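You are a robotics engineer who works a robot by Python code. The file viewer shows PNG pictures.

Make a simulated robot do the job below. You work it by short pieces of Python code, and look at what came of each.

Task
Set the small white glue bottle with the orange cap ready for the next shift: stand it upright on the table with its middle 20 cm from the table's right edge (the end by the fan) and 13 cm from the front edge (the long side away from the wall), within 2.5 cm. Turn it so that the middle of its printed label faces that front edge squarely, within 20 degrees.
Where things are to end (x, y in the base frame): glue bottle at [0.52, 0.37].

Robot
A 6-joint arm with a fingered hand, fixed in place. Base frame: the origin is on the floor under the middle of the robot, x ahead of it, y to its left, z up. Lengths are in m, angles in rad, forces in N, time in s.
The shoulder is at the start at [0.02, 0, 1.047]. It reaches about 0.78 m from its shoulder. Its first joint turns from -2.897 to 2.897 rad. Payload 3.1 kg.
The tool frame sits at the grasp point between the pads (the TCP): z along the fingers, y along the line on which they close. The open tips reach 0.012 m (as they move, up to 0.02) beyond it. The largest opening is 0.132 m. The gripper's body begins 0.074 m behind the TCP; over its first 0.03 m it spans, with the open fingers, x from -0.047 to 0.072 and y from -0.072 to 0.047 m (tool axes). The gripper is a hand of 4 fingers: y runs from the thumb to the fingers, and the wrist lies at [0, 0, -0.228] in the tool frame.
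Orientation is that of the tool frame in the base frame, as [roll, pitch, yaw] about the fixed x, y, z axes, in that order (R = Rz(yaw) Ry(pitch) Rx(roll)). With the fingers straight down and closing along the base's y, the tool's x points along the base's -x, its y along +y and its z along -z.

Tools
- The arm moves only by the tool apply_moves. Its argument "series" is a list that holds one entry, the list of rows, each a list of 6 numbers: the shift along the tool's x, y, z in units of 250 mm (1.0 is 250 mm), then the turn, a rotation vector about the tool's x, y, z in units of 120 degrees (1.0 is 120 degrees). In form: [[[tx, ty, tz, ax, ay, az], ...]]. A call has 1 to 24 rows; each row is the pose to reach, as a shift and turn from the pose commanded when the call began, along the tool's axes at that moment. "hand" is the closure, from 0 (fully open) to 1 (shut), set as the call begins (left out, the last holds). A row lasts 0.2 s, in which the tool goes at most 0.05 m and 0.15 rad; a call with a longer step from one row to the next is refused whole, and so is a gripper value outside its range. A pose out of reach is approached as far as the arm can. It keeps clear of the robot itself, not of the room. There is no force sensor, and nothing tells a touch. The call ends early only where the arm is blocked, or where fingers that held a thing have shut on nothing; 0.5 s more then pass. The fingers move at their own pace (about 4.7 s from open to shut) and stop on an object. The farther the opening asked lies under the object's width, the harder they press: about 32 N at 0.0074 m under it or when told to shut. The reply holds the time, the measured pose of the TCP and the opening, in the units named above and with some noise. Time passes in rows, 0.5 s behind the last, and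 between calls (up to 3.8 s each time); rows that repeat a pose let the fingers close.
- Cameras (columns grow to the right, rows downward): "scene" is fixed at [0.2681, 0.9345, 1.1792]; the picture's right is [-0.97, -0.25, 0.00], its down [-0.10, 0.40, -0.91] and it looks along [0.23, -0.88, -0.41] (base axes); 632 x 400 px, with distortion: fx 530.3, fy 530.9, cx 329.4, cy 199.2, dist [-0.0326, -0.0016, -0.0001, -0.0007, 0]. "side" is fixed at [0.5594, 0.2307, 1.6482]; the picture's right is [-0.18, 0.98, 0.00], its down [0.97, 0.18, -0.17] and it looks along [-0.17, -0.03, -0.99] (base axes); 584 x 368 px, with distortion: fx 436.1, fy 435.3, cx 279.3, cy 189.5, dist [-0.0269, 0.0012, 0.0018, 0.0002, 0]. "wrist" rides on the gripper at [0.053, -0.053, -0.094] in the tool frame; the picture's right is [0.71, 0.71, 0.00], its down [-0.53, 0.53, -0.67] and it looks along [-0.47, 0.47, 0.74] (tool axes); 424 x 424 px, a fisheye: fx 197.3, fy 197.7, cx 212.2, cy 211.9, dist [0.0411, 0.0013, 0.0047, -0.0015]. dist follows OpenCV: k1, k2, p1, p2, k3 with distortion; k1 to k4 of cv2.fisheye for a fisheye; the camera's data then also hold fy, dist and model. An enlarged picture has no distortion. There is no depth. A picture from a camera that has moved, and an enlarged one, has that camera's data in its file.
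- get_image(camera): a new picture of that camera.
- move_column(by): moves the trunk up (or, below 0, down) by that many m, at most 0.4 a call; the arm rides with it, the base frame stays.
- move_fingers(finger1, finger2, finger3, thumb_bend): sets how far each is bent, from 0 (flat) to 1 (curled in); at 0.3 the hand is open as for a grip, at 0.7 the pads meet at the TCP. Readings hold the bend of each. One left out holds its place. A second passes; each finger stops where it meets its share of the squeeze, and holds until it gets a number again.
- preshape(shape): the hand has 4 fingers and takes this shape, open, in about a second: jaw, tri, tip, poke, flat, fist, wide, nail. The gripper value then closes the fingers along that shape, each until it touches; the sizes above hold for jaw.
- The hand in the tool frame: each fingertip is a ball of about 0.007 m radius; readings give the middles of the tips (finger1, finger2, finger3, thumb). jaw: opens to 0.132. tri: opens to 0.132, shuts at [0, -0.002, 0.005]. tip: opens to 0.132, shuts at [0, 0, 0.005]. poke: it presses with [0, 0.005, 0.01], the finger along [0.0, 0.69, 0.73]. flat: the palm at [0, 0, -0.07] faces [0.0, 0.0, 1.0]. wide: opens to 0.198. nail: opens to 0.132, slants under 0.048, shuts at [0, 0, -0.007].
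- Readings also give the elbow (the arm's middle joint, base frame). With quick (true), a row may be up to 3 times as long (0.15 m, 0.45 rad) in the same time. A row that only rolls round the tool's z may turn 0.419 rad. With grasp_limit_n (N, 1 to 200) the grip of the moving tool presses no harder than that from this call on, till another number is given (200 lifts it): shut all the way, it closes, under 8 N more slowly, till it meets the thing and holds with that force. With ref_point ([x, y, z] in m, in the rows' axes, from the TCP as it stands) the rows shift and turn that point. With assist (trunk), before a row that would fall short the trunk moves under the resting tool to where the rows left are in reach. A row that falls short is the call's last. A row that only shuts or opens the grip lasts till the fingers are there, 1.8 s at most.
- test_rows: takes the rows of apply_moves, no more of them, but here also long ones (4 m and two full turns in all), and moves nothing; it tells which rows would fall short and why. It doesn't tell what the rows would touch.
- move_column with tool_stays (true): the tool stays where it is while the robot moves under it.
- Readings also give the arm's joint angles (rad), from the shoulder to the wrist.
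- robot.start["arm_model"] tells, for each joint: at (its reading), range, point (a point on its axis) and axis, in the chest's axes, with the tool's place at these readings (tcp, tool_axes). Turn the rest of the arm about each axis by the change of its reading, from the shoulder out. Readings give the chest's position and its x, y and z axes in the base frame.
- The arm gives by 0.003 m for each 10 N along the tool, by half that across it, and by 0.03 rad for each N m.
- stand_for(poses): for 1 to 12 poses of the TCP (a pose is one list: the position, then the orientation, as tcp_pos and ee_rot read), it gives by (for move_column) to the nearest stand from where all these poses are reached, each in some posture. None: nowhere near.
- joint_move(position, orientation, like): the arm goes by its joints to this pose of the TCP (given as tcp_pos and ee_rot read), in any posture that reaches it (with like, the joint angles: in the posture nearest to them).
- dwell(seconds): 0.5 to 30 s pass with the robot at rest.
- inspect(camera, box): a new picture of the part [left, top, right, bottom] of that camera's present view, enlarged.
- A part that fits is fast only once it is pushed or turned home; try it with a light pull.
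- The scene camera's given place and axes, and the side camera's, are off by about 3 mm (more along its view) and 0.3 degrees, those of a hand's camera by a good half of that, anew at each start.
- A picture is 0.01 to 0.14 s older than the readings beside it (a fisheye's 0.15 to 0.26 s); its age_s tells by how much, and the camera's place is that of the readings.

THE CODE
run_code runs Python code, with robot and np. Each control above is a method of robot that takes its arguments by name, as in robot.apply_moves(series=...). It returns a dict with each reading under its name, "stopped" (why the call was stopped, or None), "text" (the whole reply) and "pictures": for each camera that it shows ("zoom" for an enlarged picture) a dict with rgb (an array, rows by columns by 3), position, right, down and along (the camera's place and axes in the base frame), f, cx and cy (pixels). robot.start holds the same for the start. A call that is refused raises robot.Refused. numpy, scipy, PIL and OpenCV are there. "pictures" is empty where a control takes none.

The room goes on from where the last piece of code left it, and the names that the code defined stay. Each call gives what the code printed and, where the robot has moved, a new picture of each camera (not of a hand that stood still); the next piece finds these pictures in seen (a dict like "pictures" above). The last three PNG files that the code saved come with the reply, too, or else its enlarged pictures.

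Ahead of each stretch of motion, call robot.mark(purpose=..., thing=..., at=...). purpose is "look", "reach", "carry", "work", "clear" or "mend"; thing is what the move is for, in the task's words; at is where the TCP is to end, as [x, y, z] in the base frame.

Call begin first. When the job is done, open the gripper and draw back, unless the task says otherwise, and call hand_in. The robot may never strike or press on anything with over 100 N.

Request:
begin()

```text
The code runs in /workdir/runs/start0.
t: 0.0
tcp_pos: [0.3969, -0.0186, 0.9893]
ee_rot: [3.141, 0.0, -3.141]
opening: 0.1317
shape: jaw
bend: [0.3, 0.3, 0.3, 0.3]
fingertips: [[0.0725, -0.0001, 0.0048], [-0.0002, 0.0723, 0.0047], [-0.0718, -0.0004, 0.005], [0.0003, -0.0727, 0.0052]]
joint angles: [0.051, 0.307, 0.0, 1.689, 0.0, 1.147, -1.621]
elbow: [0.1361, -0.0058, 1.2997]
trunk travel left (down, up): [-0.171, 0.215]
chest position: [0.0018, -0.0001, 1.0466]
chest axes: [[1.0, 0.0004, -0.001], [-0.0004, 1.0, -0.0007], [0.001, 0.0007, 1.0]]
at 0 s; pictures: scene, wrist, side
```

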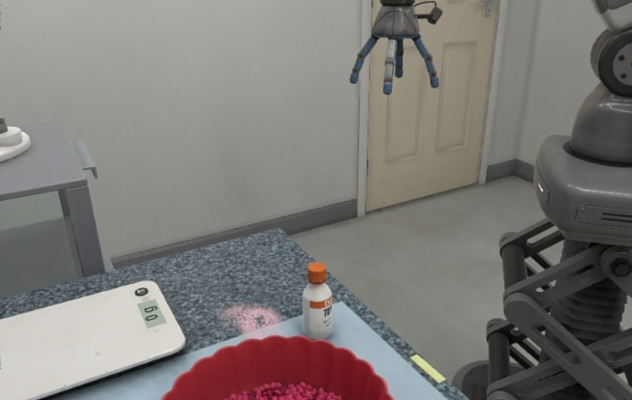

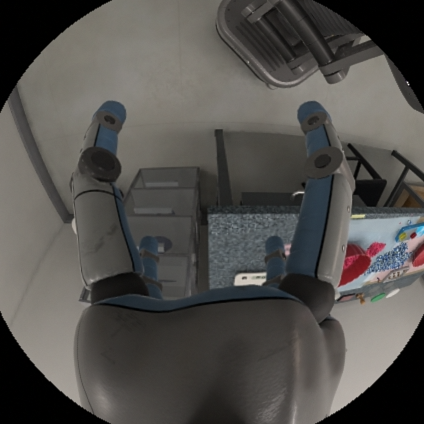

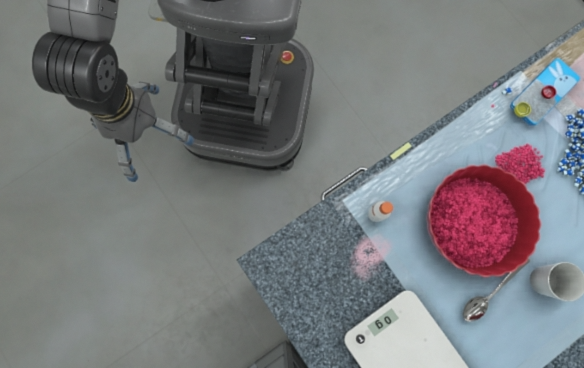

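```python
print(robot.start.keys())
for k,v in robot.start.items():
    if k!='pictures': print(k, v)
for c,p in robot.start['pictures'].items():
    print(c,{k:v for k,v in p.items() if k!='rgb'})
from PIL import Image
r=robot.inspect(camera='scene',box=[270,250,370,350]); z1=r['pictures']['zoom']; print({k:v for k,v in z1.items() if k!='rgb'}, z1['rgb'].shape)
r=robot.inspect(camera='side',box=[345,175,415,245]); z2=r['pictures']['zoom']; print({k:v for k,v in z2.items() if k!='rgb'}, z2['rgb'].shape)
```

```text
dict_keys(['stopped', 'text', 't', 'tcp_pos', 'ee_rot', 'opening', 'shape', 'bend', 'fingertips', 'joint angles', 'elbow', 'trunk travel left (down, up)', 'chest position', 'chest axes', 'pictures', 'arm_model'])
stopped None
text t: 0.0
tcp_pos: [0.3969, -0.0186, 0.9893]
ee_rot: [3.141, 0.0, -3.141]
opening: 0.1317
shape: jaw
bend: [0.3, 0.3, 0.3, 0.3]
fingertips: [[0.0725, -0.0001, 0.0048], [-0.0002, 0.0723, 0.0047], [-0.0718, -0.0004, 0.005], [0.0003, -0.0727, 0.0052]]
joint angles: [0.051, 0.307, 0.0, 1.689, 0.0, 1.147, -1.621]
elbow: [0.1361, -0.0058, 1.2997]
trunk travel left (down, up): [-0.171, 0.215]
chest position: [0.0018, -0.0001, 1.0466]
chest axes: [[1.0, 0.0004, -0.001], [-0.0004, 1.0, -0.0007], [0.001, 0.0007, 1.0]]
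t 0.0
tcp_pos [0.3969, -0.0186, 0.9893]
ee_rot [3.141, 0.0, -3.141]
opening 0.1317
shape jaw
bend [0.3, 0.3, 0.3, 0.3]
fingertips [[0.0725, -0.0001, 0.0048], [-0.0002, 0.0723, 0.0047], [-0.0718, -0.0004, 0.005], [0.0003, -0.0727, 0.0052]]
joint angles [0.051, 0.307, 0.0, 1.689, 0.0, 1.147, -1.621]
elbow [0.1361, -0.0058, 1.2997]
trunk travel left (down, up) [-0.171, 0.215]
chest position [0.0018, -0.0001, 1.0466]
chest axes [[1.0, 0.0004, -0.001], [-0.0004, 1.0, -0.0007], [0.001, 0.0007, 1.0]]
arm_model {'at': [0.05079, 0.30648, 0.0, 1.68896, 0.0, 1.14616, -1.62193], 'range': [[-2.86234, 2.86234], [-1.46608, 2.05949], [0.0, 0.0], [0.03491, 2.56563], [-2.86234, 2.86234], [-2.00713, 2.00713], [-3.00197, 3.00197]], 'point': [[0.0191, -0.0006, -0.1504], [0.0189, -0.0007, 0.0007], [0.0437, -0.002, 0.0793], [0.1335, -0.0067, 0.2526], [0.226, -0.0115, 0.2476], [0.3934, -0.0199, 0.1721], [0.3934, -0.0199, 0.1021]], 'axis': [[0.001, 0.0007, -1.0], [0.0508, 0.9987, 0.0007], [0.0, 0.0, 0.0], [0.0508, 0.9987, 0.0007], [0.9104, -0.046, -0.4111], [0.0508, 0.9987, 0.0007], [0.0009, 0.0006, -1.0]], 'slides': [False, False, False, False, False, False, False], 'tcp': [0.3936, -0.0198, -0.0558], 'tool_axes': [[-1.0, -0.0004, -0.0009], [-0.0004, 1.0, 0.0006], [0.0009, 0.0006, -1.0]]}
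scene {'position': array([0.2681, 0.9345, 1.1792]), 'right': array([-0.9675, -0.2528,  0.    ]), 'down': array([-0.1044,  0.3995, -0.9108]), 'along': array([ 0.2303, -0.8812, -0.4129]), 'f': 530.3, 'cx': 329.4, 'cy': 199.2, 'fy': 530.9, 'dist': array([-0.0326, -0.0016, -0.0001, -0.0007,  0.    ]), 'model': 'radial', 'age_s': 0.044}
wrist {'position': array([ 0.3409, -0.0714,  1.0826]), 'right': array([-0.7061,  0.7081,  0.001 ]), 'down': array([0.5276, 0.5253, 0.6676]), 'along': array([ 0.4722,  0.4719, -0.7445]), 'f': 197.3, 'cx': 212.2, 'cy': 211.9, 'fy': 197.7, 'dist': array([ 0.0411,  0.0013,  0.0047, -0.0015]), 'model': 'fisheye', 'age_s': 0.254}
side {'position': array([0.5594, 0.2307, 1.6482]), 'right': array([-0.1802,  0.9836,  0.    ]), 'down': array([ 0.9689,  0.1775, -0.1722]), 'along': array([-0.1694, -0.031 , -0.9851]), 'f': 436.1, 'cx': 279.3, 'cy': 189.5, 'fy': 435.3, 'dist': array([-0.0269,  0.0012,  0.0018,  0.0002,  0.    ]), 'model': 'radial', 'age_s': 0.041}
{'position': array([0.2681, 0.9345, 1.1792]), 'right': array([-0.9675, -0.2528,  0.    ]), 'down': array([-0.1044,  0.3995, -0.9108]), 'along': array([ 0.2303, -0.8812, -0.4129]), 'f': 2091.4, 'cx': 353.0, 'cy': -200.2, 'age_s': 0.044} (396, 632, 3)
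{'position': array([0.5594, 0.2307, 1.6482]), 'right': array([-0.1802,  0.9836,  0.    ]), 'down': array([ 0.9689,  0.1775, -0.1722]), 'along': array([-0.1694, -0.031 , -0.9851]), 'f': 2309.7, 'cx': -242.3, 'cy': 77.5, 'age_s': 0.041} (372, 584, 3)
at 0 s; pictures: 002_zoom.png, 003_zoom.png
```

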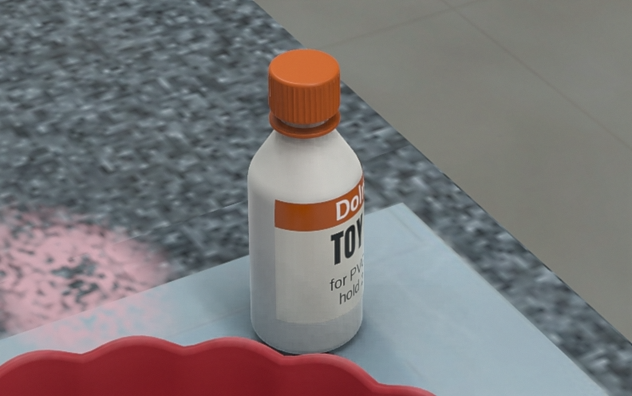

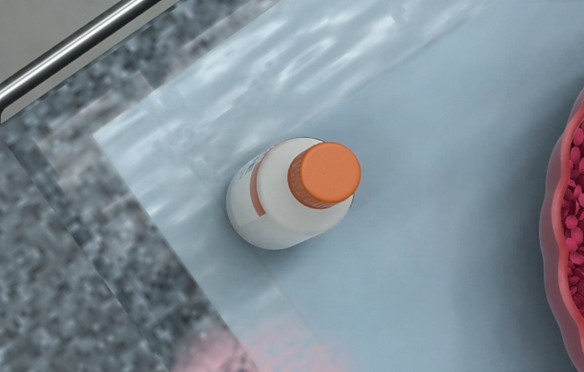

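```python
import cv2
from scipy.spatial.transform import Rotation as Rot
def ray(p,u,v):
    if 'dist' in p and p.get('dist') is not None:
        K=np.array([[p['f'],0,p['cx']],[0,p.get('fy',p['f']),p['cy']],[0,0,1.]])
        pt=np.array([[[u,v]]],float)
        if p['model']=='fisheye': x,y=cv2.fisheye.undistortPoints(pt,K,np.array(p['dist'],float))[0,0]
        else: x,y=cv2.undistortPoints(pt,K,np.array(p['dist'],float))[0,0]
    else: x,y=(u-p['cx'])/p['f'],(v-p['cy'])/p['f']
    d=x*np.array(p['right'])+y*np.array(p['down'])+np.array(p['along'])
    return np.array(p['position']),d/np.linalg.norm(d)
def proj(p,X):
    X=np.atleast_2d(X)-p['position']
    c=np.stack([X@p['right'],X@p['down'],X@p['along']],1)
    if 'dist' in p and p.get('dist') is not None:
        K=np.array([[p['f'],0,p['cx']],[0,p.get('fy',p['f']),p['cy']],[0,0,1.]])
        if p['model']=='fisheye': return cv2.fisheye.projectPoints(c[None],np.zeros(3),np.zeros(3),K,np.array(p['dist'],float))[0][0]
        return cv2.projectPoints(c,np.zeros(3),np.zeros(3),K,np.array(p['dist'],float))[0][:,0]
    return np.stack([p['cx']+p['f']*c[:,0]/c[:,2],p['cy']+p['f']*c[:,1]/c[:,2]],1)
def tri(*rs):
    A=np.zeros((3,3));b=np.zeros(3)
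    for o,d in rs:
        M=np.eye(3)-np.outer(d,d);A+=M;b+=M@o
    X=np.linalg.solve(A,b)
    return X,[np.linalg.norm(np.cross(X-o,d)) for o,d in rs]
def onz(p,u,v,z):
    o,d=ray(p,u,v);return o+d*(z-o[2])/d[2]
np.set_printoptions(precision=4,suppress=True)
S=robot.start['pictures']
print('cap top',tri(ray(z1,304,66),ray(z2,331,172)))
print('mat corner',tri(ray(z1,402,203),ray(z2,93,134)))
print('table corner',tri(ray(S['scene'],279,228),ray(S['side'],237,259)))
r=robot.inspect(camera='scene',box=[180,200,460,400]); z3=r['pictures']['zoom']
r=robot.inspect(camera='side',box=[220,140,520,368]); z4=r['pictures']['zoom']
r=robot.inspect(camera='wrist',box=[190,160,424,330]); z5=r['pictures']['zoom']
```

```text
cap top (array([0.4192, 0.41  , 0.8432]), [np.float64(0.0013923748954527398), np.float64(0.0013923748954529141)])
mat corner (array([0.4045, 0.3372, 0.7459]), [np.float64(0.0018682367629372703), np.float64(0.00186823676293734)])
table corner (array([0.5646, 0.144 , 0.7425]), [np.float64(0.0028831568351700503), np.float64(0.00288315683517024)])
at 0 s; pictures: 004_zoom.png, 005_zoom.png, 006_zoom.png
```

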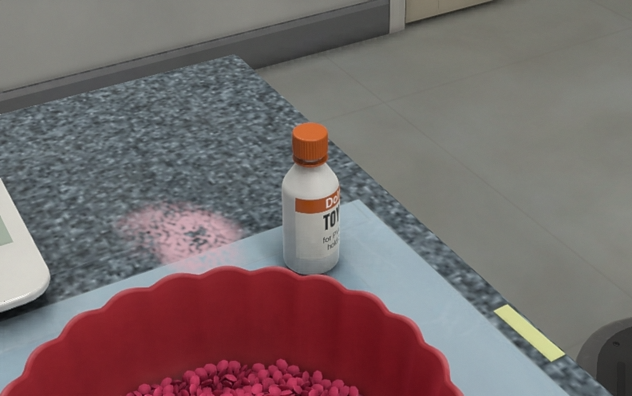

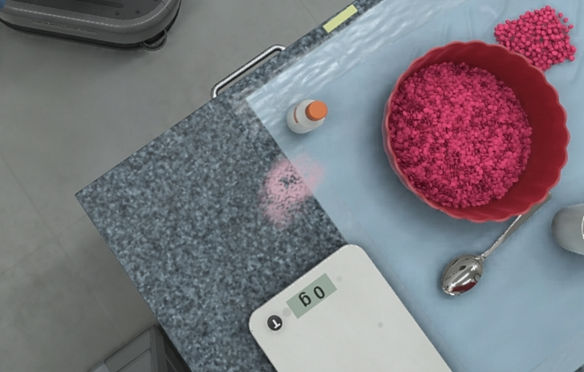

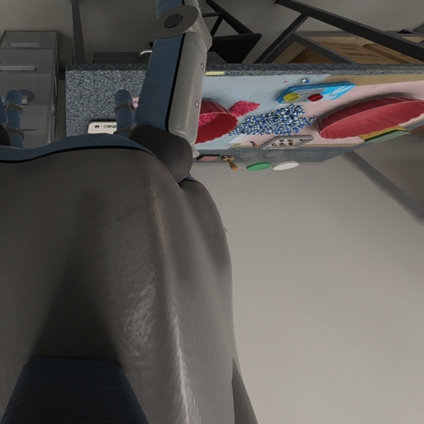

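```python
zt=0.745
def ortho(p,z,x0,x1,y0,y1,res=0.0007):
    xs=np.arange(x1,x0,-res);ys=np.arange(y1,y0,-res)
    Xg,Yg=np.meshgrid(xs,ys,indexing='ij')
    uv=proj(p,np.stack([Xg.ravel(),Yg.ravel(),np.full(Xg.size,z)],1)).reshape(*Xg.shape,2).astype(np.float32)
    return cv2.remap(p['rgb'],uv[...,0],uv[...,1],cv2.INTER_LINEAR), (lambda x,y:(int(round((y1-y)/res)),int(round((x1-x)/res))))
im,f=ortho(z4,zt,0.25,0.8,0.1,0.7)
cv2.circle(im,f(0.52,0.37),int(0.021/0.0007),(0,255,0),1)
Image.fromarray(im).save('o.png')
c=onz(z4,75,194,zt);a=onz(z4,378,0,zt);b=onz(z4,186,371,zt)
print(c,a,b)
e1=(a-c)/np.linalg.norm(a-c);e2=(b-c)/np.linalg.norm(b-c)
print(e1,e2,np.degrees(np.arctan2(e1[1],e1[0])),np.degrees(np.arctan2(e2[1],e2[0])), c+0.2*e1+0.13*e2)
c=onz(z3,236,54,zt);a=onz(z3,610,394,zt);b=onz(z3,0,113,zt)
print(c,a,b)
e1=(a-c)/np.linalg.norm(a-c);e2=(b-c)/np.linalg.norm(b-c)
print(e1,e2,np.degrees(np.arctan2(e1[1],e1[0])),np.degrees(np.arctan2(e2[1],e2[0])), c+0.2*e1+0.13*e2)
r=robot.inspect(camera='scene',box=[285,258,350,343]); z1b=r['pictures']['zoom']
r=robot.inspect(camera='side',box=[360,193,402,230]); z2b=r['pictures']['zoom']
Image.fromarray(z1b['rgb']).resize((1264,792),Image.LANCZOS).save('a.png')
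Image.fromarray(z2b['rgb']).resize((z2b['rgb'].shape[1]*2,z2b['rgb'].shape[0]*2),Image.LANCZOS).save('b.png')
print(z1b['rgb'].shape,z2b['rgb'].shape,z1b['f'],z2b['f'])
```

```text
[0.5628 0.1428 0.745 ] [0.2404 0.4891 0.745 ] [0.7468 0.3173 0.745 ]
[-0.6815  0.7318  0.    ] [0.7256 0.6881 0.    ] 132.96054408232033 43.48216747077954 [0.5208 0.3786 0.745 ]
[0.5654 0.1478 0.745 ] [0.2308 0.4786 0.745 ] [0.7159 0.2944 0.745 ]
[-0.7112  0.703   0.    ] [0.7163 0.6978 0.    ] 135.3327675240746 44.25010469915627 [0.5163 0.3792 0.745 ]
(396, 632, 3) (372, 584, 3) 2461.8 4372.9
at 0 s; pictures: o.png, a.png, b.png
```

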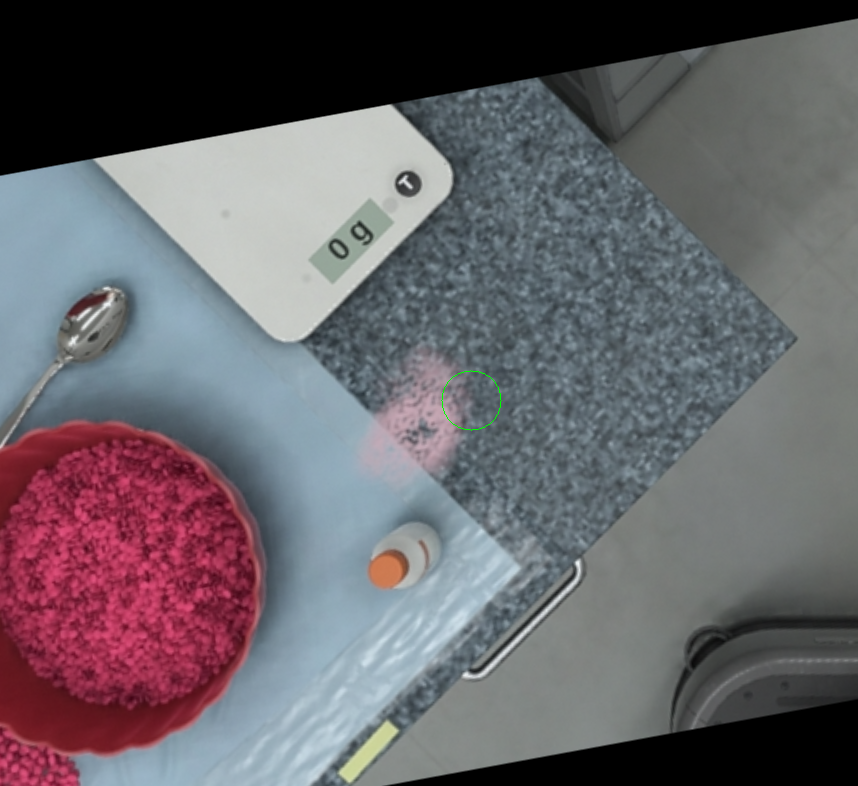

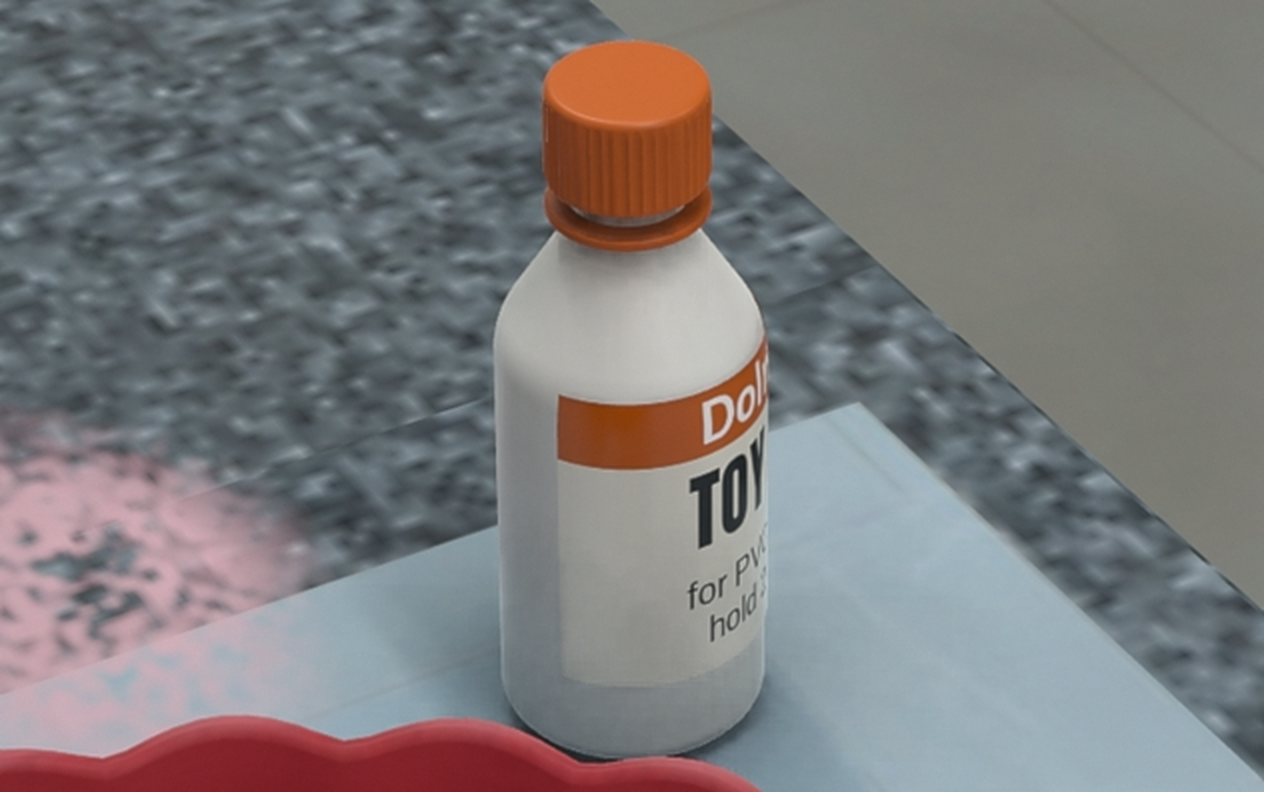

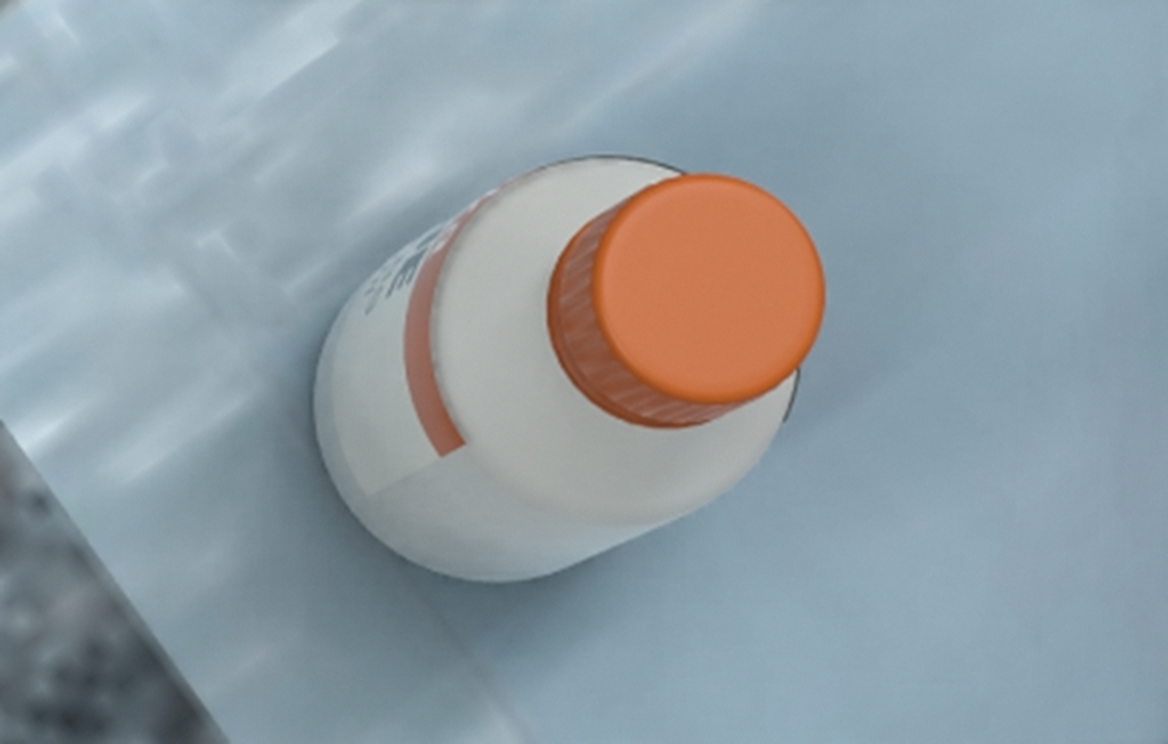

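```python
top,e=tri(ray(z1b,627/2,82/2),ray(z2b,710/2,288/2));print(top,e)
# per-camera centre at cap top
cs=onz(z2b,710/2,288/2,top[2]); print(cs)
o,d=ray(z1b,627/2,82/2); cc=o+d*((top-o)@d); print(cc)
dep=(np.array([top[0],top[1],0.79])-z1b['position'])@z1b['along']
print('diam',(768-497)/2/z1b['f']*dep, 'cap',(712-543)/2/z1b['f']*((top-z1b['position'])@z1b['along']), (825-595)/2/z2b['f']*((top-z2b['position'])@z2b['along']))
Rb=0.018
def unwrap(p,c,R=Rb):
    th=np.radians(np.arange(0,360,0.333333));zs=np.arange(0.815,0.74,-0.0002)
    T,Z=np.meshgrid(th,zs)
    X=np.stack([c[0]+R*np.cos(T).ravel(),c[1]+R*np.sin(T).ravel(),Z.ravel()],1)
    N=np.stack([np.cos(T).ravel(),np.sin(T).ravel(),0*Z.ravel()],1)
    vis=(((p['position']-X)*N).sum(1)>0).reshape(T.shape)
    uv=proj(p,X).reshape(*T.shape,2).astype(np.float32)
    im=cv2.remap(p['rgb'],uv[...,0],uv[...,1],cv2.INTER_CUBIC);im[~vis]=0
    for a in range(0,360,20):
        cv2.line(im,(a*3,0),(a*3,10),(255,255,0),1);cv2.putText(im,str(a),(a*3,22),0,0.4,(255,255,0))
    return im
Image.fromarray(np.vstack([unwrap(z1b,cc),unwrap(z2b,cs)])).save('u.png')
def overlay(p,c,name,s=2):
    im=cv2.resize(p['rgb'],None,fx=s,fy=s,interpolation=cv2.INTER_CUBIC)
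    th=np.linspace(0,2*np.pi,60)
    for z,R in [(0.747,Rb),(0.803,Rb),(c[2],0.0107)]:
        uv=(proj(p,np.stack([c[0]+R*np.cos(th),c[1]+R*np.sin(th),0*th+z],1))+0.5)*s-0.5
        for q in uv: cv2.circle(im,(int(q[0]),int(q[1])),1,(0,255,0),-1)
    Image.fromarray(im).save(name)
overlay(z1b,cc,'a.png');overlay(z2b,cs,'b.png')
```

```text
[0.4191 0.4098 0.8429] [np.float64(0.001415338734234982), np.float64(0.0014153387342350577)]
[0.4178 0.4094 0.8429]
[0.4205 0.4103 0.8428]
diam 0.03620704131748249 cap 0.02182968692230053 0.021341607999549057
at 0 s; pictures: u.png, a.png, b.png
```

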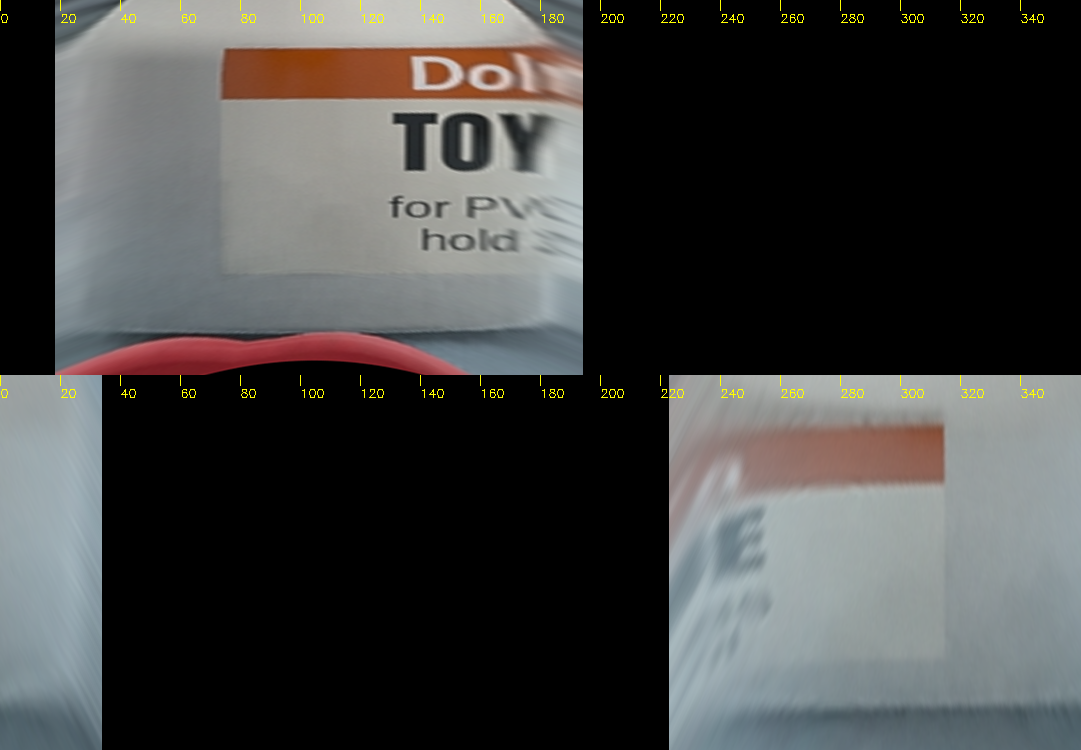

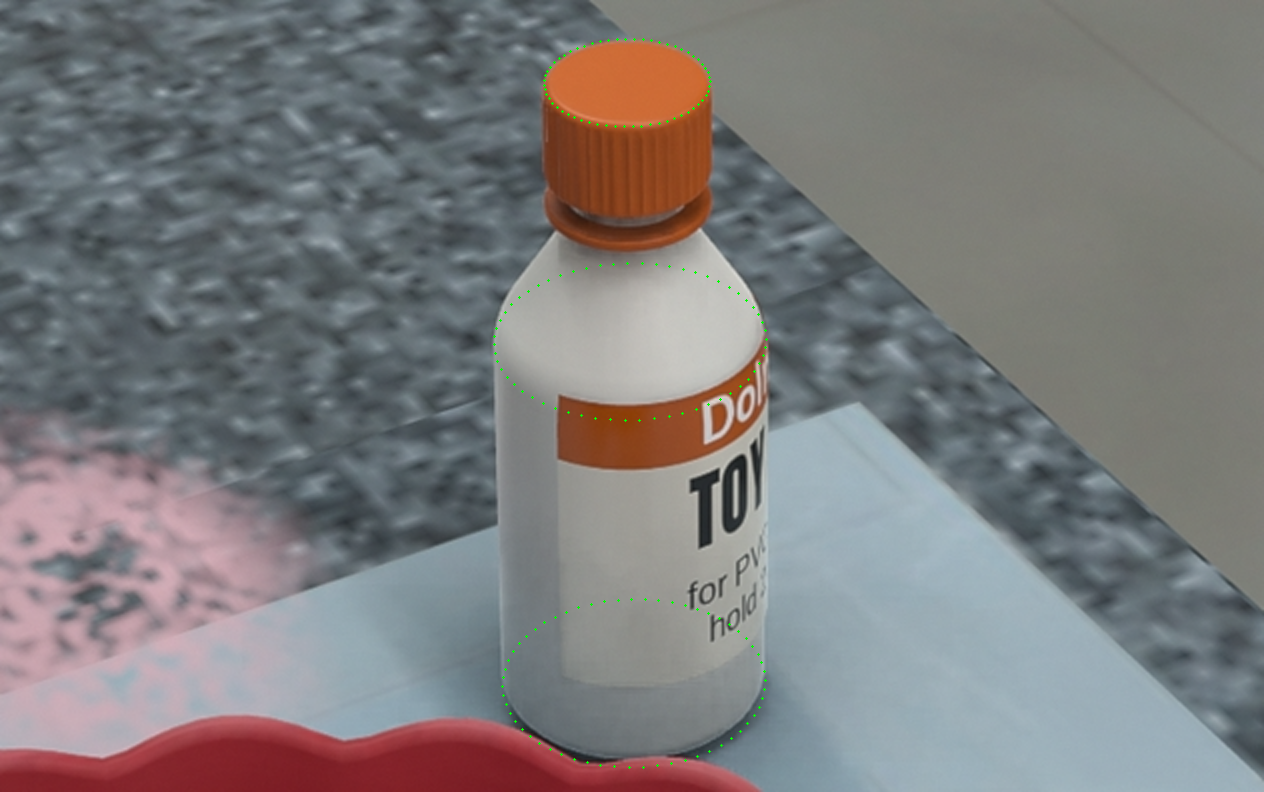

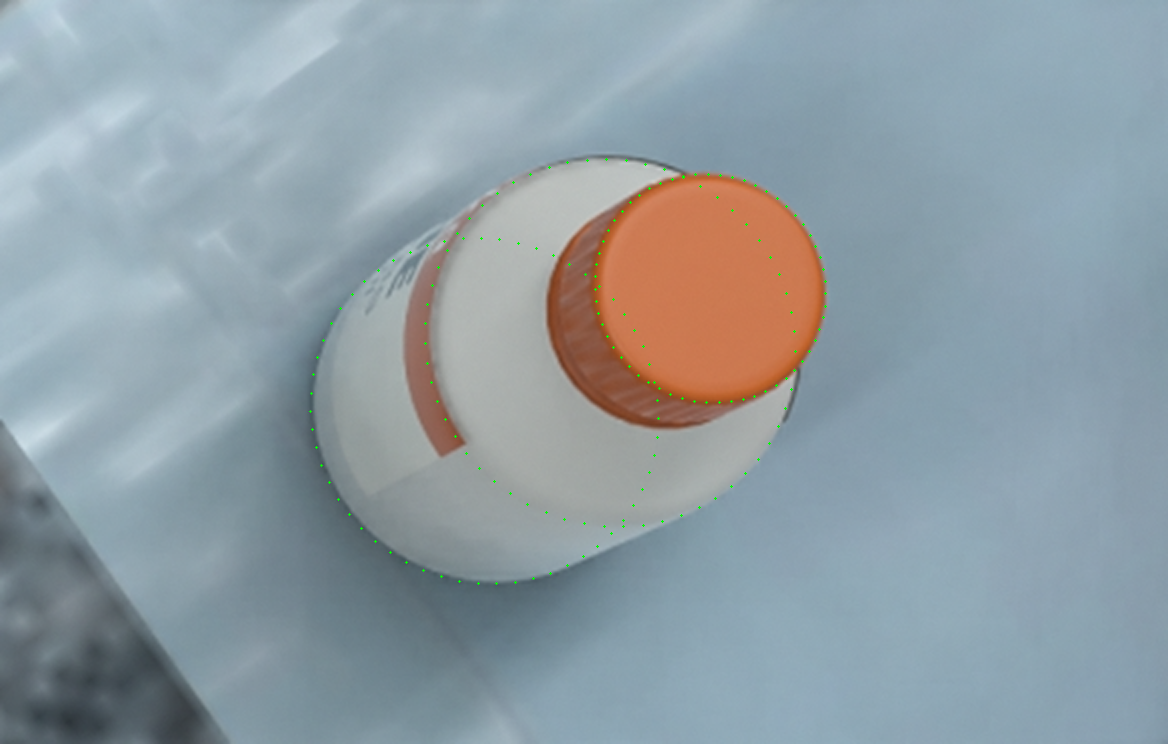

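```python
# bowl rim: fit the height at which both cameras agree
side_pts=[(383,125),(392,88),(415,57),(455,41),(500,46),(540,70),(563,110),(566,160),(545,198),(500,219),(455,216),(415,193),(390,160)]
scene_pts=[(30,357),(85,312),(140,283),(232,267),(330,278),(400,312),(450,365)]
for z in np.arange(0.79,0.87,0.01):
    P=np.array([onz(z4,*q,z)[:2] for q in side_pts]);A=np.c_[2*P,np.ones(len(P))];s=np.linalg.lstsq(A,(P**2).sum(1),rcond=None)[0];R=np.sqrt(s[2]+s[:2]@s[:2])
    Q=np.array([onz(z3,*q,z)[:2] for q in scene_pts]);print(round(z,3),s[:2],round(R,4),round(np.mean(np.linalg.norm(Q-s[:2],axis=1)-R),4),'gap',round(np.linalg.norm(top[:2]-s[:2])-R,4))
Rdown=np.diag([-1.,1,-1])
def Ryaw(a): return Rot.from_euler('z',a,degrees=True).as_matrix()@Rdown
cmd_p=np.array(robot.start['tcp_pos']);cmd_R=Rot.from_euler('xyz',robot.start['ee_rot']).as_matrix()
def rows_for(poses):
    return [list(map(float,np.r_[cmd_R.T@(p-cmd_p)/0.25,Rot.from_matrix(cmd_R.T@R).as_rotvec()/np.radians(120)])) for p,R in poses]
def go(poses,**kw):
    global cmd_p,cmd_R
    r=robot.apply_moves(series=[rows_for(poses)],**kw)
    cmd_p,cmd_R=np.array(poses[-1][0]),poses[-1][1]
    print(r['text'],r['stopped']);return r
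def bez(P,n,ease=0.7):
    P=np.array(P,float);t=np.linspace(0,1,400)[:,None]
    C=(1-t)**3*P[0]+3*(1-t)**2*t*P[1]+3*(1-t)*t**2*P[2]+t**3*P[3]
    L=np.r_[0,np.cumsum(np.linalg.norm(np.diff(C,axis=0),axis=1))];L/=L[-1]
    u=np.arange(1,n+1)/n;s=ease*(0.5-0.5*np.cos(np.pi*u))+(1-ease)*u
    return np.stack([np.interp(s,L,C[:,i]) for i in range(3)],1),s
pre=np.array([0.419,0.410,0.875])
pts,s=bez([cmd_p,cmd_p+[0.01,0.2,0],pre+[0,0,0.1],pre],15)
path=[(p,Ryaw(-15*k)) for p,k in zip(pts,s)]
print(pts,np.linalg.norm(np.diff(pts,axis=0),axis=1).max())
print(robot.test_rows(series=[rows_for(path)])['text'])
print(robot.test_rows(series=[rows_for([path[-1],(np.array([0.419,0.41,0.79]),Ryaw(-15)),(np.array([0.47,0.39,0.82]),Ryaw(0)),(np.array([0.52,0.373,0.79]),Ryaw(15)),(np.array([0.52,0.373,0.92]),Ryaw(15))])])['text'])
```

```text
0.79 [0.3968 0.614 ] 0.112 0.0228 gap 0.0934
0.8 [0.3987 0.6095] 0.1107 0.0103 gap 0.0901
0.81 [0.4006 0.6051] 0.1094 -0.0015 gap 0.0867
0.82 [0.4025 0.6006] 0.1081 -0.0123 gap 0.0834
0.83 [0.4044 0.5961] 0.1068 -0.022 gap 0.0801
0.84 [0.4063 0.5917] 0.1055 -0.03 gap 0.0768
0.85 [0.4081 0.5872] 0.1042 -0.0359 gap 0.0735
0.86 [0.41   0.5827] 0.1029 -0.039 gap 0.0703
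[[ 0.3976 -0.0055  0.9893]
 [ 0.3986  0.0146  0.9892]
 [ 0.3999  0.0413  0.9888]
 [ 0.4016  0.0738  0.9881]
 [ 0.4035  0.1112  0.9866]
 [ 0.4056  0.1521  0.9843]
 [ 0.4078  0.1952  0.9806]
 [ 0.41    0.2388  0.9751]
 [ 0.4123  0.2813  0.9675]
 [ 0.4143  0.321   0.9571]
 [ 0.4161  0.3558  0.9435]
 [ 0.4176  0.3833  0.9263]
 [ 0.4185  0.4011  0.9065]
 [ 0.4189  0.4086  0.888 ]
 [ 0.419   0.41    0.875 ]] 0.04403260470621057
would fall short: row 12, 13, 14, 15 (row 12: the arm is stretched; short by 0.021 m and 0.017 rad; no clear posture reaches the last pose from here; it does with the tool turned by [0.506, -0.14, 0.0] rad about the base axes; with assist the robot looks for a place from which the rows are in reach)
fingertips at the last pose, as now bent (base frame): [[0.347, 0.428, 0.871], [0.435, 0.479, 0.871], [0.486, 0.391, 0.871], [0.398, 0.339, 0.871]]
would fall short: row 1, 2, 3, 4, 5 (row 1: the arm is stretched; short by 0.034 m and 0.017 rad; no clear posture reaches the last pose from here; with assist the robot looks for a place from which the rows are in reach)
fingertips at the last pose, as now bent (base frame): [[0.448, 0.354, 0.916], [0.499, 0.442, 0.916], [0.587, 0.391, 0.916], [0.537, 0.302, 0.916]]
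at 0 s; pictures: scene, wrist, side
```

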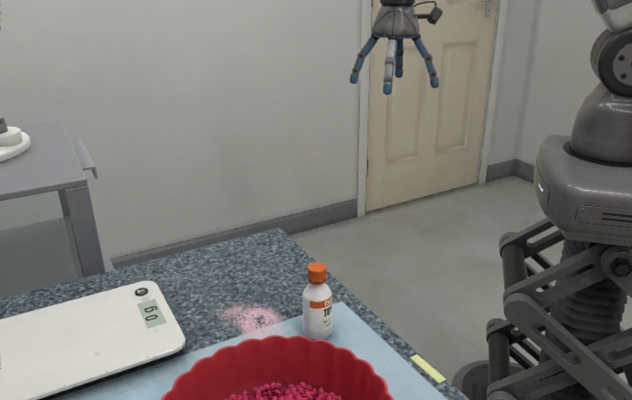

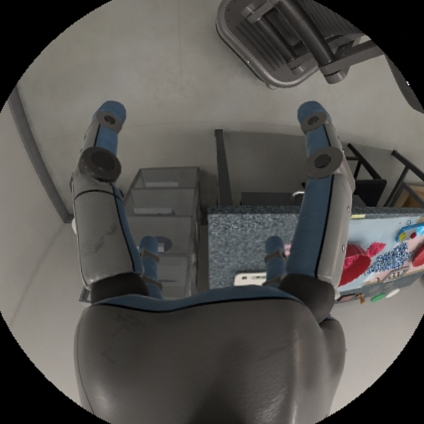

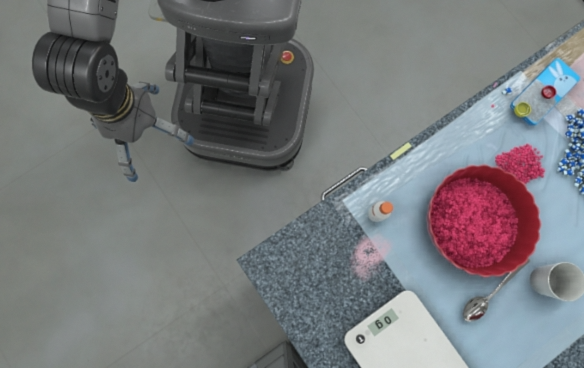

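```python
from scipy.spatial.transform import Slerp
def Rz(a): return Rot.from_euler('z',a,degrees=True).as_matrix()
tilt=28
ax=np.array([np.sin(np.radians(45)),-np.cos(np.radians(45)),0])
Rplace=Rot.from_rotvec(ax*np.radians(tilt)).as_matrix()@Rdown
Rpick=Rz(-30)@Rplace
print(Rplace[:,2],Rpick[:,2])
gc=np.array([0.419,0.410,0.789]); pick=gc-0.005*Rpick[:,2]
pc=np.array([0.52,0.372,0.789]); place=pc-0.005*Rplace[:,2]
back=np.array([-np.cos(np.radians(15)),-np.sin(np.radians(15)),0])
pre=pick+[0,0,0.085]+0.02*back
def slerp(Ra,Rb_,s): return Slerp([0,1],Rot.from_matrix([Ra,Rb_]))(np.clip(s,0,1)).as_matrix()
pts,s=bez([cmd_p,cmd_p+[0.0,0.2,0],pre+[0,0,0.1]+0.023*back,pre],15)
path=list(zip(pts,slerp(cmd_R,Rpick,s)))
print(robot.test_rows(series=[rows_for(path+[(pick,Rpick),(pick+[0,0,0.03],Rpick),(place+[0,0,0.03],Rplace),(place,Rplace),(place+[-0.02,-0.02,0.12],Rplace)])])['text'])
# clearance of fingertips from the bottle along the path
for rad in (0.073,0.047):
    T=np.array([[rad,0,.005],[0,rad,.005],[-rad,0,.005],[0,-rad,.005]])
    out=[]
    for p,R in path[-7:]:
        W=p+T@R.T; h=np.linalg.norm(W[:,:2]-gc[:2],axis=1)
        out.append(np.min(np.hypot(np.maximum(h-0.018,0),np.maximum(W[:,2]-0.843,0)))-0.007)
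    print(rad,np.array(out))
```

```text
[ 0.332   0.332  -0.8829] [ 0.4535  0.1215 -0.8829]
every row is in reach
fingertips at the last pose, as now bent (base frame): [[0.43, 0.356, 0.886], [0.494, 0.419, 0.934], [0.566, 0.347, 0.934], [0.502, 0.283, 0.885]]
0.073 [0.1364 0.1212 0.1029 0.0851 0.0721 0.0634 0.0588]
0.047 [0.142  0.1197 0.0978 0.0763 0.0584 0.045  0.0373]
at 0 s; pictures: scene, wrist, side
```

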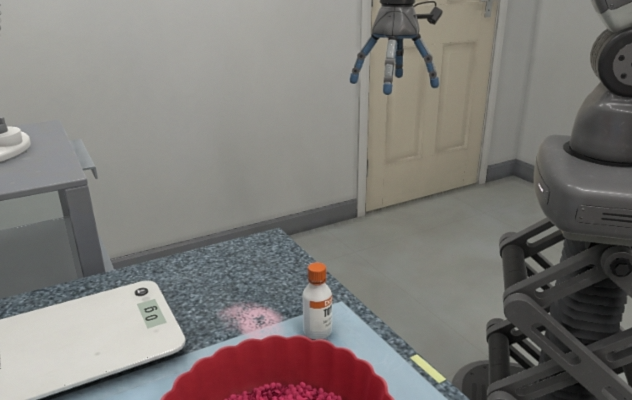

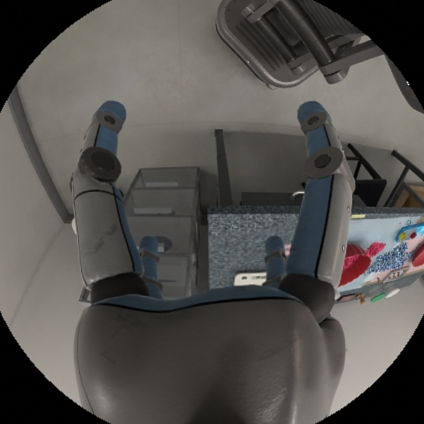

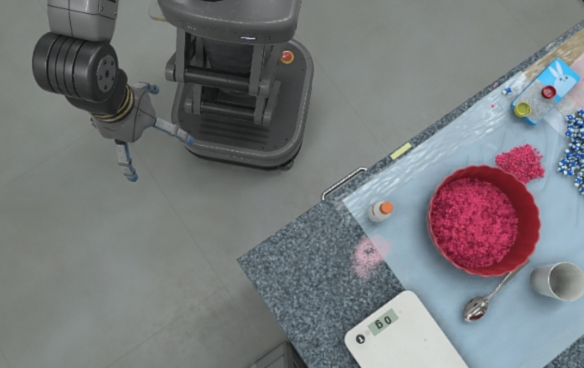

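```python
robot.mark(purpose='reach',thing='glue bottle',at=pick.tolist())
r=go(path,hand=0.42)
print(pre,Rot.from_matrix(Rpick).as_euler('xyz'))
```

```text
t: 4.0
tcp_pos: [0.3949, 0.4033, 0.8815]
ee_rot: [2.779, 0.336, 2.556]
opening: 0.0761
shape: jaw
bend: [0.47, 0.47, 0.47, 0.47]
fingertips: [[0.0448, 0.0, 0.005], [-0.0002, 0.0452, 0.0047], [-0.0444, 0.0005, 0.0047], [-0.0004, -0.0445, 0.0054]]
joint angles: [-0.942, 0.808, 0.0, 1.386, -0.529, 0.618, 0.278]
elbow: [0.1515, 0.1788, 1.2104]
joints allow a turn about the tool's z of: [2.618, -3.142]
trunk travel left (down, up): [-0.171, 0.215]
chest position: [0.0017, 0.0032, 1.0471]
chest axes: [[1.0, 0.0, -0.0009], [0.0, 1.0, -0.0018], [0.0009, 0.0018, 1.0]] None
[0.3974 0.4042 0.8784] [2.782  0.3384 2.5559]
at 4 s; pictures: scene, wrist, side
```

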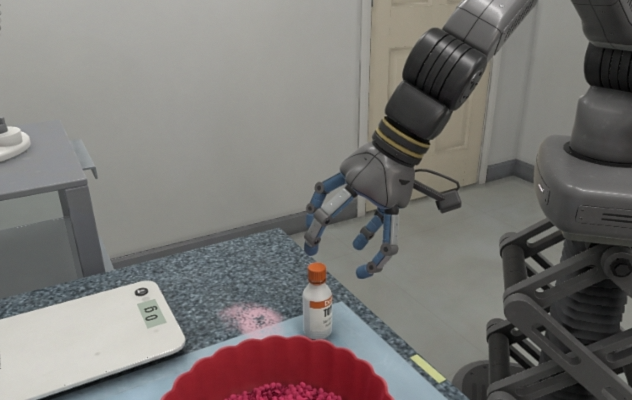

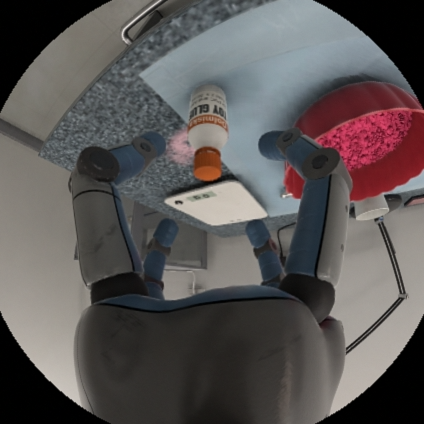

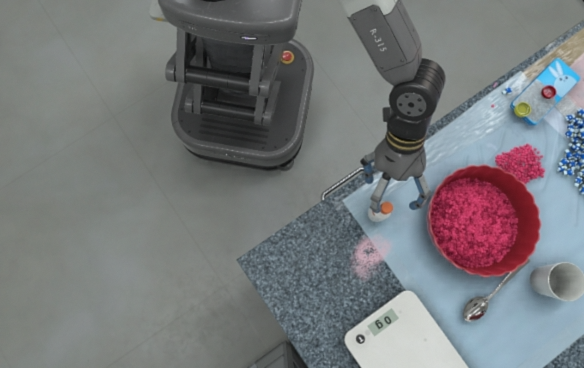

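```python
def tips(r): return np.array(r['tcp_pos'])+np.array(r['fingertips'])@Rot.from_euler('xyz',r['ee_rot']).as_matrix().T
def ov(p,c,name,T=None,s=2,dz=0):
    im=cv2.resize(p['rgb'],None,fx=s,fy=s,interpolation=cv2.INTER_CUBIC)
    th=np.linspace(0,2*np.pi,60)
    for z,R in [(c[2]-0.096,Rb),(c[2]-0.0375,Rb),(c[2],0.0107)]:
        uv=(proj(p,np.stack([c[0]+R*np.cos(th),c[1]+R*np.sin(th),0*th+z],1))+0.5)*s-0.5
        for q in uv: cv2.circle(im,(int(q[0]),int(q[1])),1,(0,255,0),-1)
    if T is not None:
        for X in T:
            q=(proj(p,X)[0]+0.5)*s-0.5; rad=0.007*p['f']*s/((X-p['position'])@p['along'])
            cv2.circle(im,(int(q[0]),int(q[1])),int(rad),(255,255,0),1)
    Image.fromarray(im).save(name)
T=tips(r);print(T)
w1=robot.inspect(camera='wrist',box=[135,60,290,215])['pictures']['zoom']
s1=robot.inspect(camera='scene',box=[270,220,410,345])['pictures']['zoom']
d1=robot.inspect(camera='side',box=[345,150,440,230])['pictures']['zoom']
print({k:v for k,v in w1.items() if k!='rgb'})
ov(w1,top,'w.png',T);ov(s1,top,'a.png',T);ov(d1,top,'b.png',T)
```

```text
[[0.3619 0.4273 0.8623]
 [0.4161 0.4419 0.8926]
 [0.4322 0.3811 0.8922]
 [0.379  0.3662 0.862 ]]
{'position': array([0.2882, 0.3741, 0.9275]), 'right': array([-0.2621,  0.9651,  0.0035]), 'down': array([0.3298, 0.0862, 0.9401]), 'along': array([ 0.9069,  0.2476, -0.3409]), 'f': 419.9, 'cx': 210.9, 'cy': 415.7, 'age_s': 0.25}
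at 4 s; pictures: w.png, a.png, b.png
```

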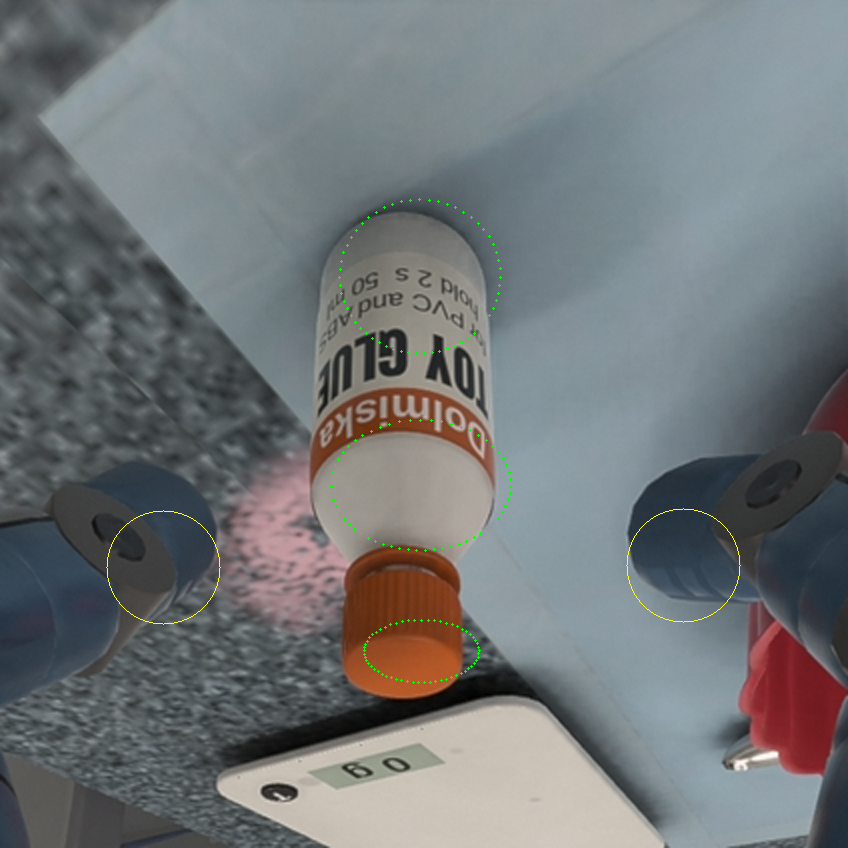

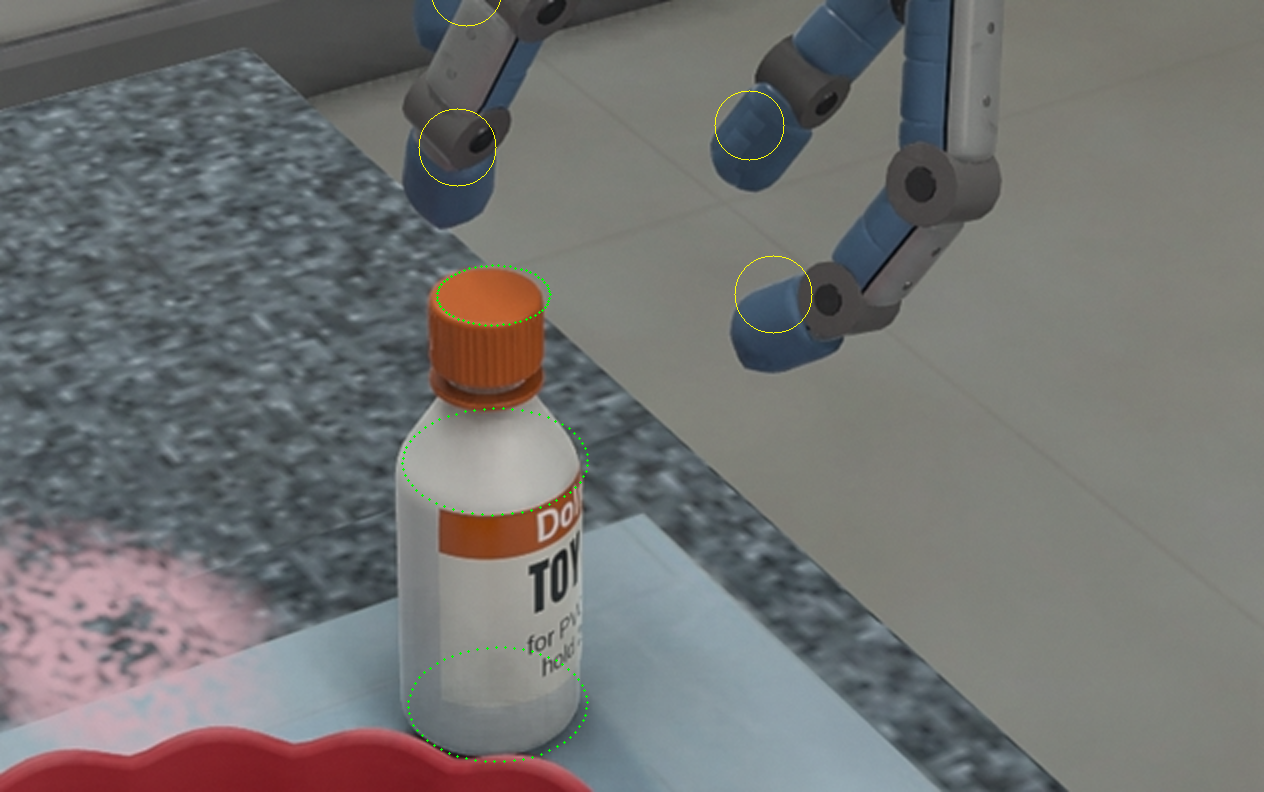

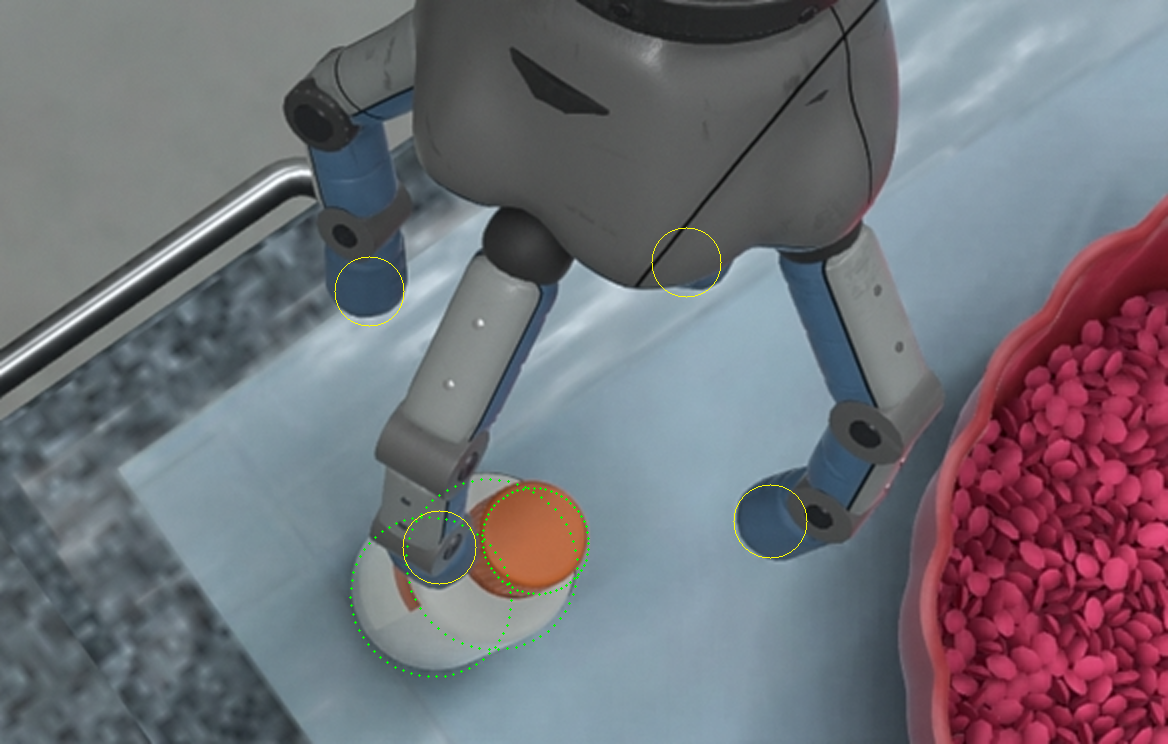

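```python
for i in range(3):
    g=robot.get_image(camera='wrist');print(g['text'],g['pictures']['wrist']['position'])
Rm=Rot.from_euler('xyz',r['ee_rot']).as_matrix()
print('cam from reading',np.array(r['tcp_pos'])+Rm@[0.053,-0.053,-0.094],'from cmd',cmd_p+cmd_R@[0.053,-0.053,-0.094])
print('start cam offset',Rdown.T@(S['wrist']['position']-robot.start['tcp_pos']))
rw=ray(w1,403/2,666/2)
print(tri(rw,ray(z1b,627/2,82/2)),tri(rw,ray(z2b,710/2,288/2)))
print('mat corner',tri(ray(w1,38/2,119/2),ray(z1,402,203)),tri(ray(w1,38/2,119/2),ray(z2,93,134)))
o,d=rw
for diam in (0.0214,0.0218):
    dep=diam*w1['f']/((463-342)/2);print(o+d*dep/(d@w1['along']))
```

```text
taken [0.2882 0.3741 0.9275]
taken [0.2882 0.3741 0.9275]
taken [0.2882 0.3741 0.9275]
cam from reading [0.2884 0.3745 0.9293] from cmd [0.2909 0.3757 0.9262]
start cam offset [ 0.056  -0.0528 -0.0933]
(array([0.4219, 0.4078, 0.8427]), [np.float64(0.001609829496942535), np.float64(0.0016098294969425758)]) (array([0.4186, 0.4074, 0.8468]), [np.float64(0.0011338143256830302), np.float64(0.0011338143256831529)])
mat corner (array([0.4086, 0.3311, 0.7417]), [np.float64(0.0011466525369900715), np.float64(0.001146652536990029)]) (array([0.4033, 0.3345, 0.7527]), [np.float64(0.0014107136361533215), np.float64(0.001410713636153441)])
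[0.4141 0.4051 0.8494]
[0.4165 0.4057 0.8479]
at 4 s; pictures: none, as the robot has not moved
```

```python
gc=np.array([0.4205,0.408,0.7915]); pick=gc-0.005*Rpick[:,2]
robot.mark(purpose='reach',thing='glue bottle',at=pick.tolist())
pts,s=bez([cmd_p,cmd_p+(pick-cmd_p)*0.33,pick+[0,0,0.03],pick],5)
r=go([(p,Rpick) for p in pts])
ctop=np.array([0.4187,0.4068,0.847])
w1=robot.inspect(camera='wrist',box=[110,70,315,290])['pictures']['zoom']
s1=robot.inspect(camera='scene',box=[270,230,400,345])['pictures']['zoom']
T=tips(r);print(T,T.mean(0))
ov(w1,ctop,'w.png',T);ov(s1,cc,'a.png',T)
```

```text
t: 5.4
tcp_pos: [0.4165, 0.4071, 0.7963]
ee_rot: [2.784, 0.337, 2.554]
opening: 0.0761
shape: jaw
bend: [0.47, 0.47, 0.47, 0.47]
fingertips: [[0.0448, 0.0, 0.005], [-0.0002, 0.0452, 0.0047], [-0.0444, 0.0005, 0.0047], [-0.0004, -0.0445, 0.0054]]
joint angles: [-0.911, 1.044, 0.0, 1.262, -0.607, 0.515, 0.351]
elbow: [0.1741, 0.2045, 1.1554]
joints allow a turn about the tool's z of: [2.618, -3.316]
trunk travel left (down, up): [-0.171, 0.215]
chest position: [0.0019, 0.0035, 1.0471]
chest axes: [[1.0, 0.0, -0.0011], [0.0, 1.0, -0.002], [0.0011, 0.002, 1.0]] None
[[0.3836 0.4311 0.7771]
 [0.4379 0.4457 0.8071]
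 [0.4537 0.3849 0.807 ]
 [0.4004 0.37   0.777 ]] [0.4189 0.4079 0.792 ]
at 5 s; pictures: scene, wrist, side, w.png, a.png
```

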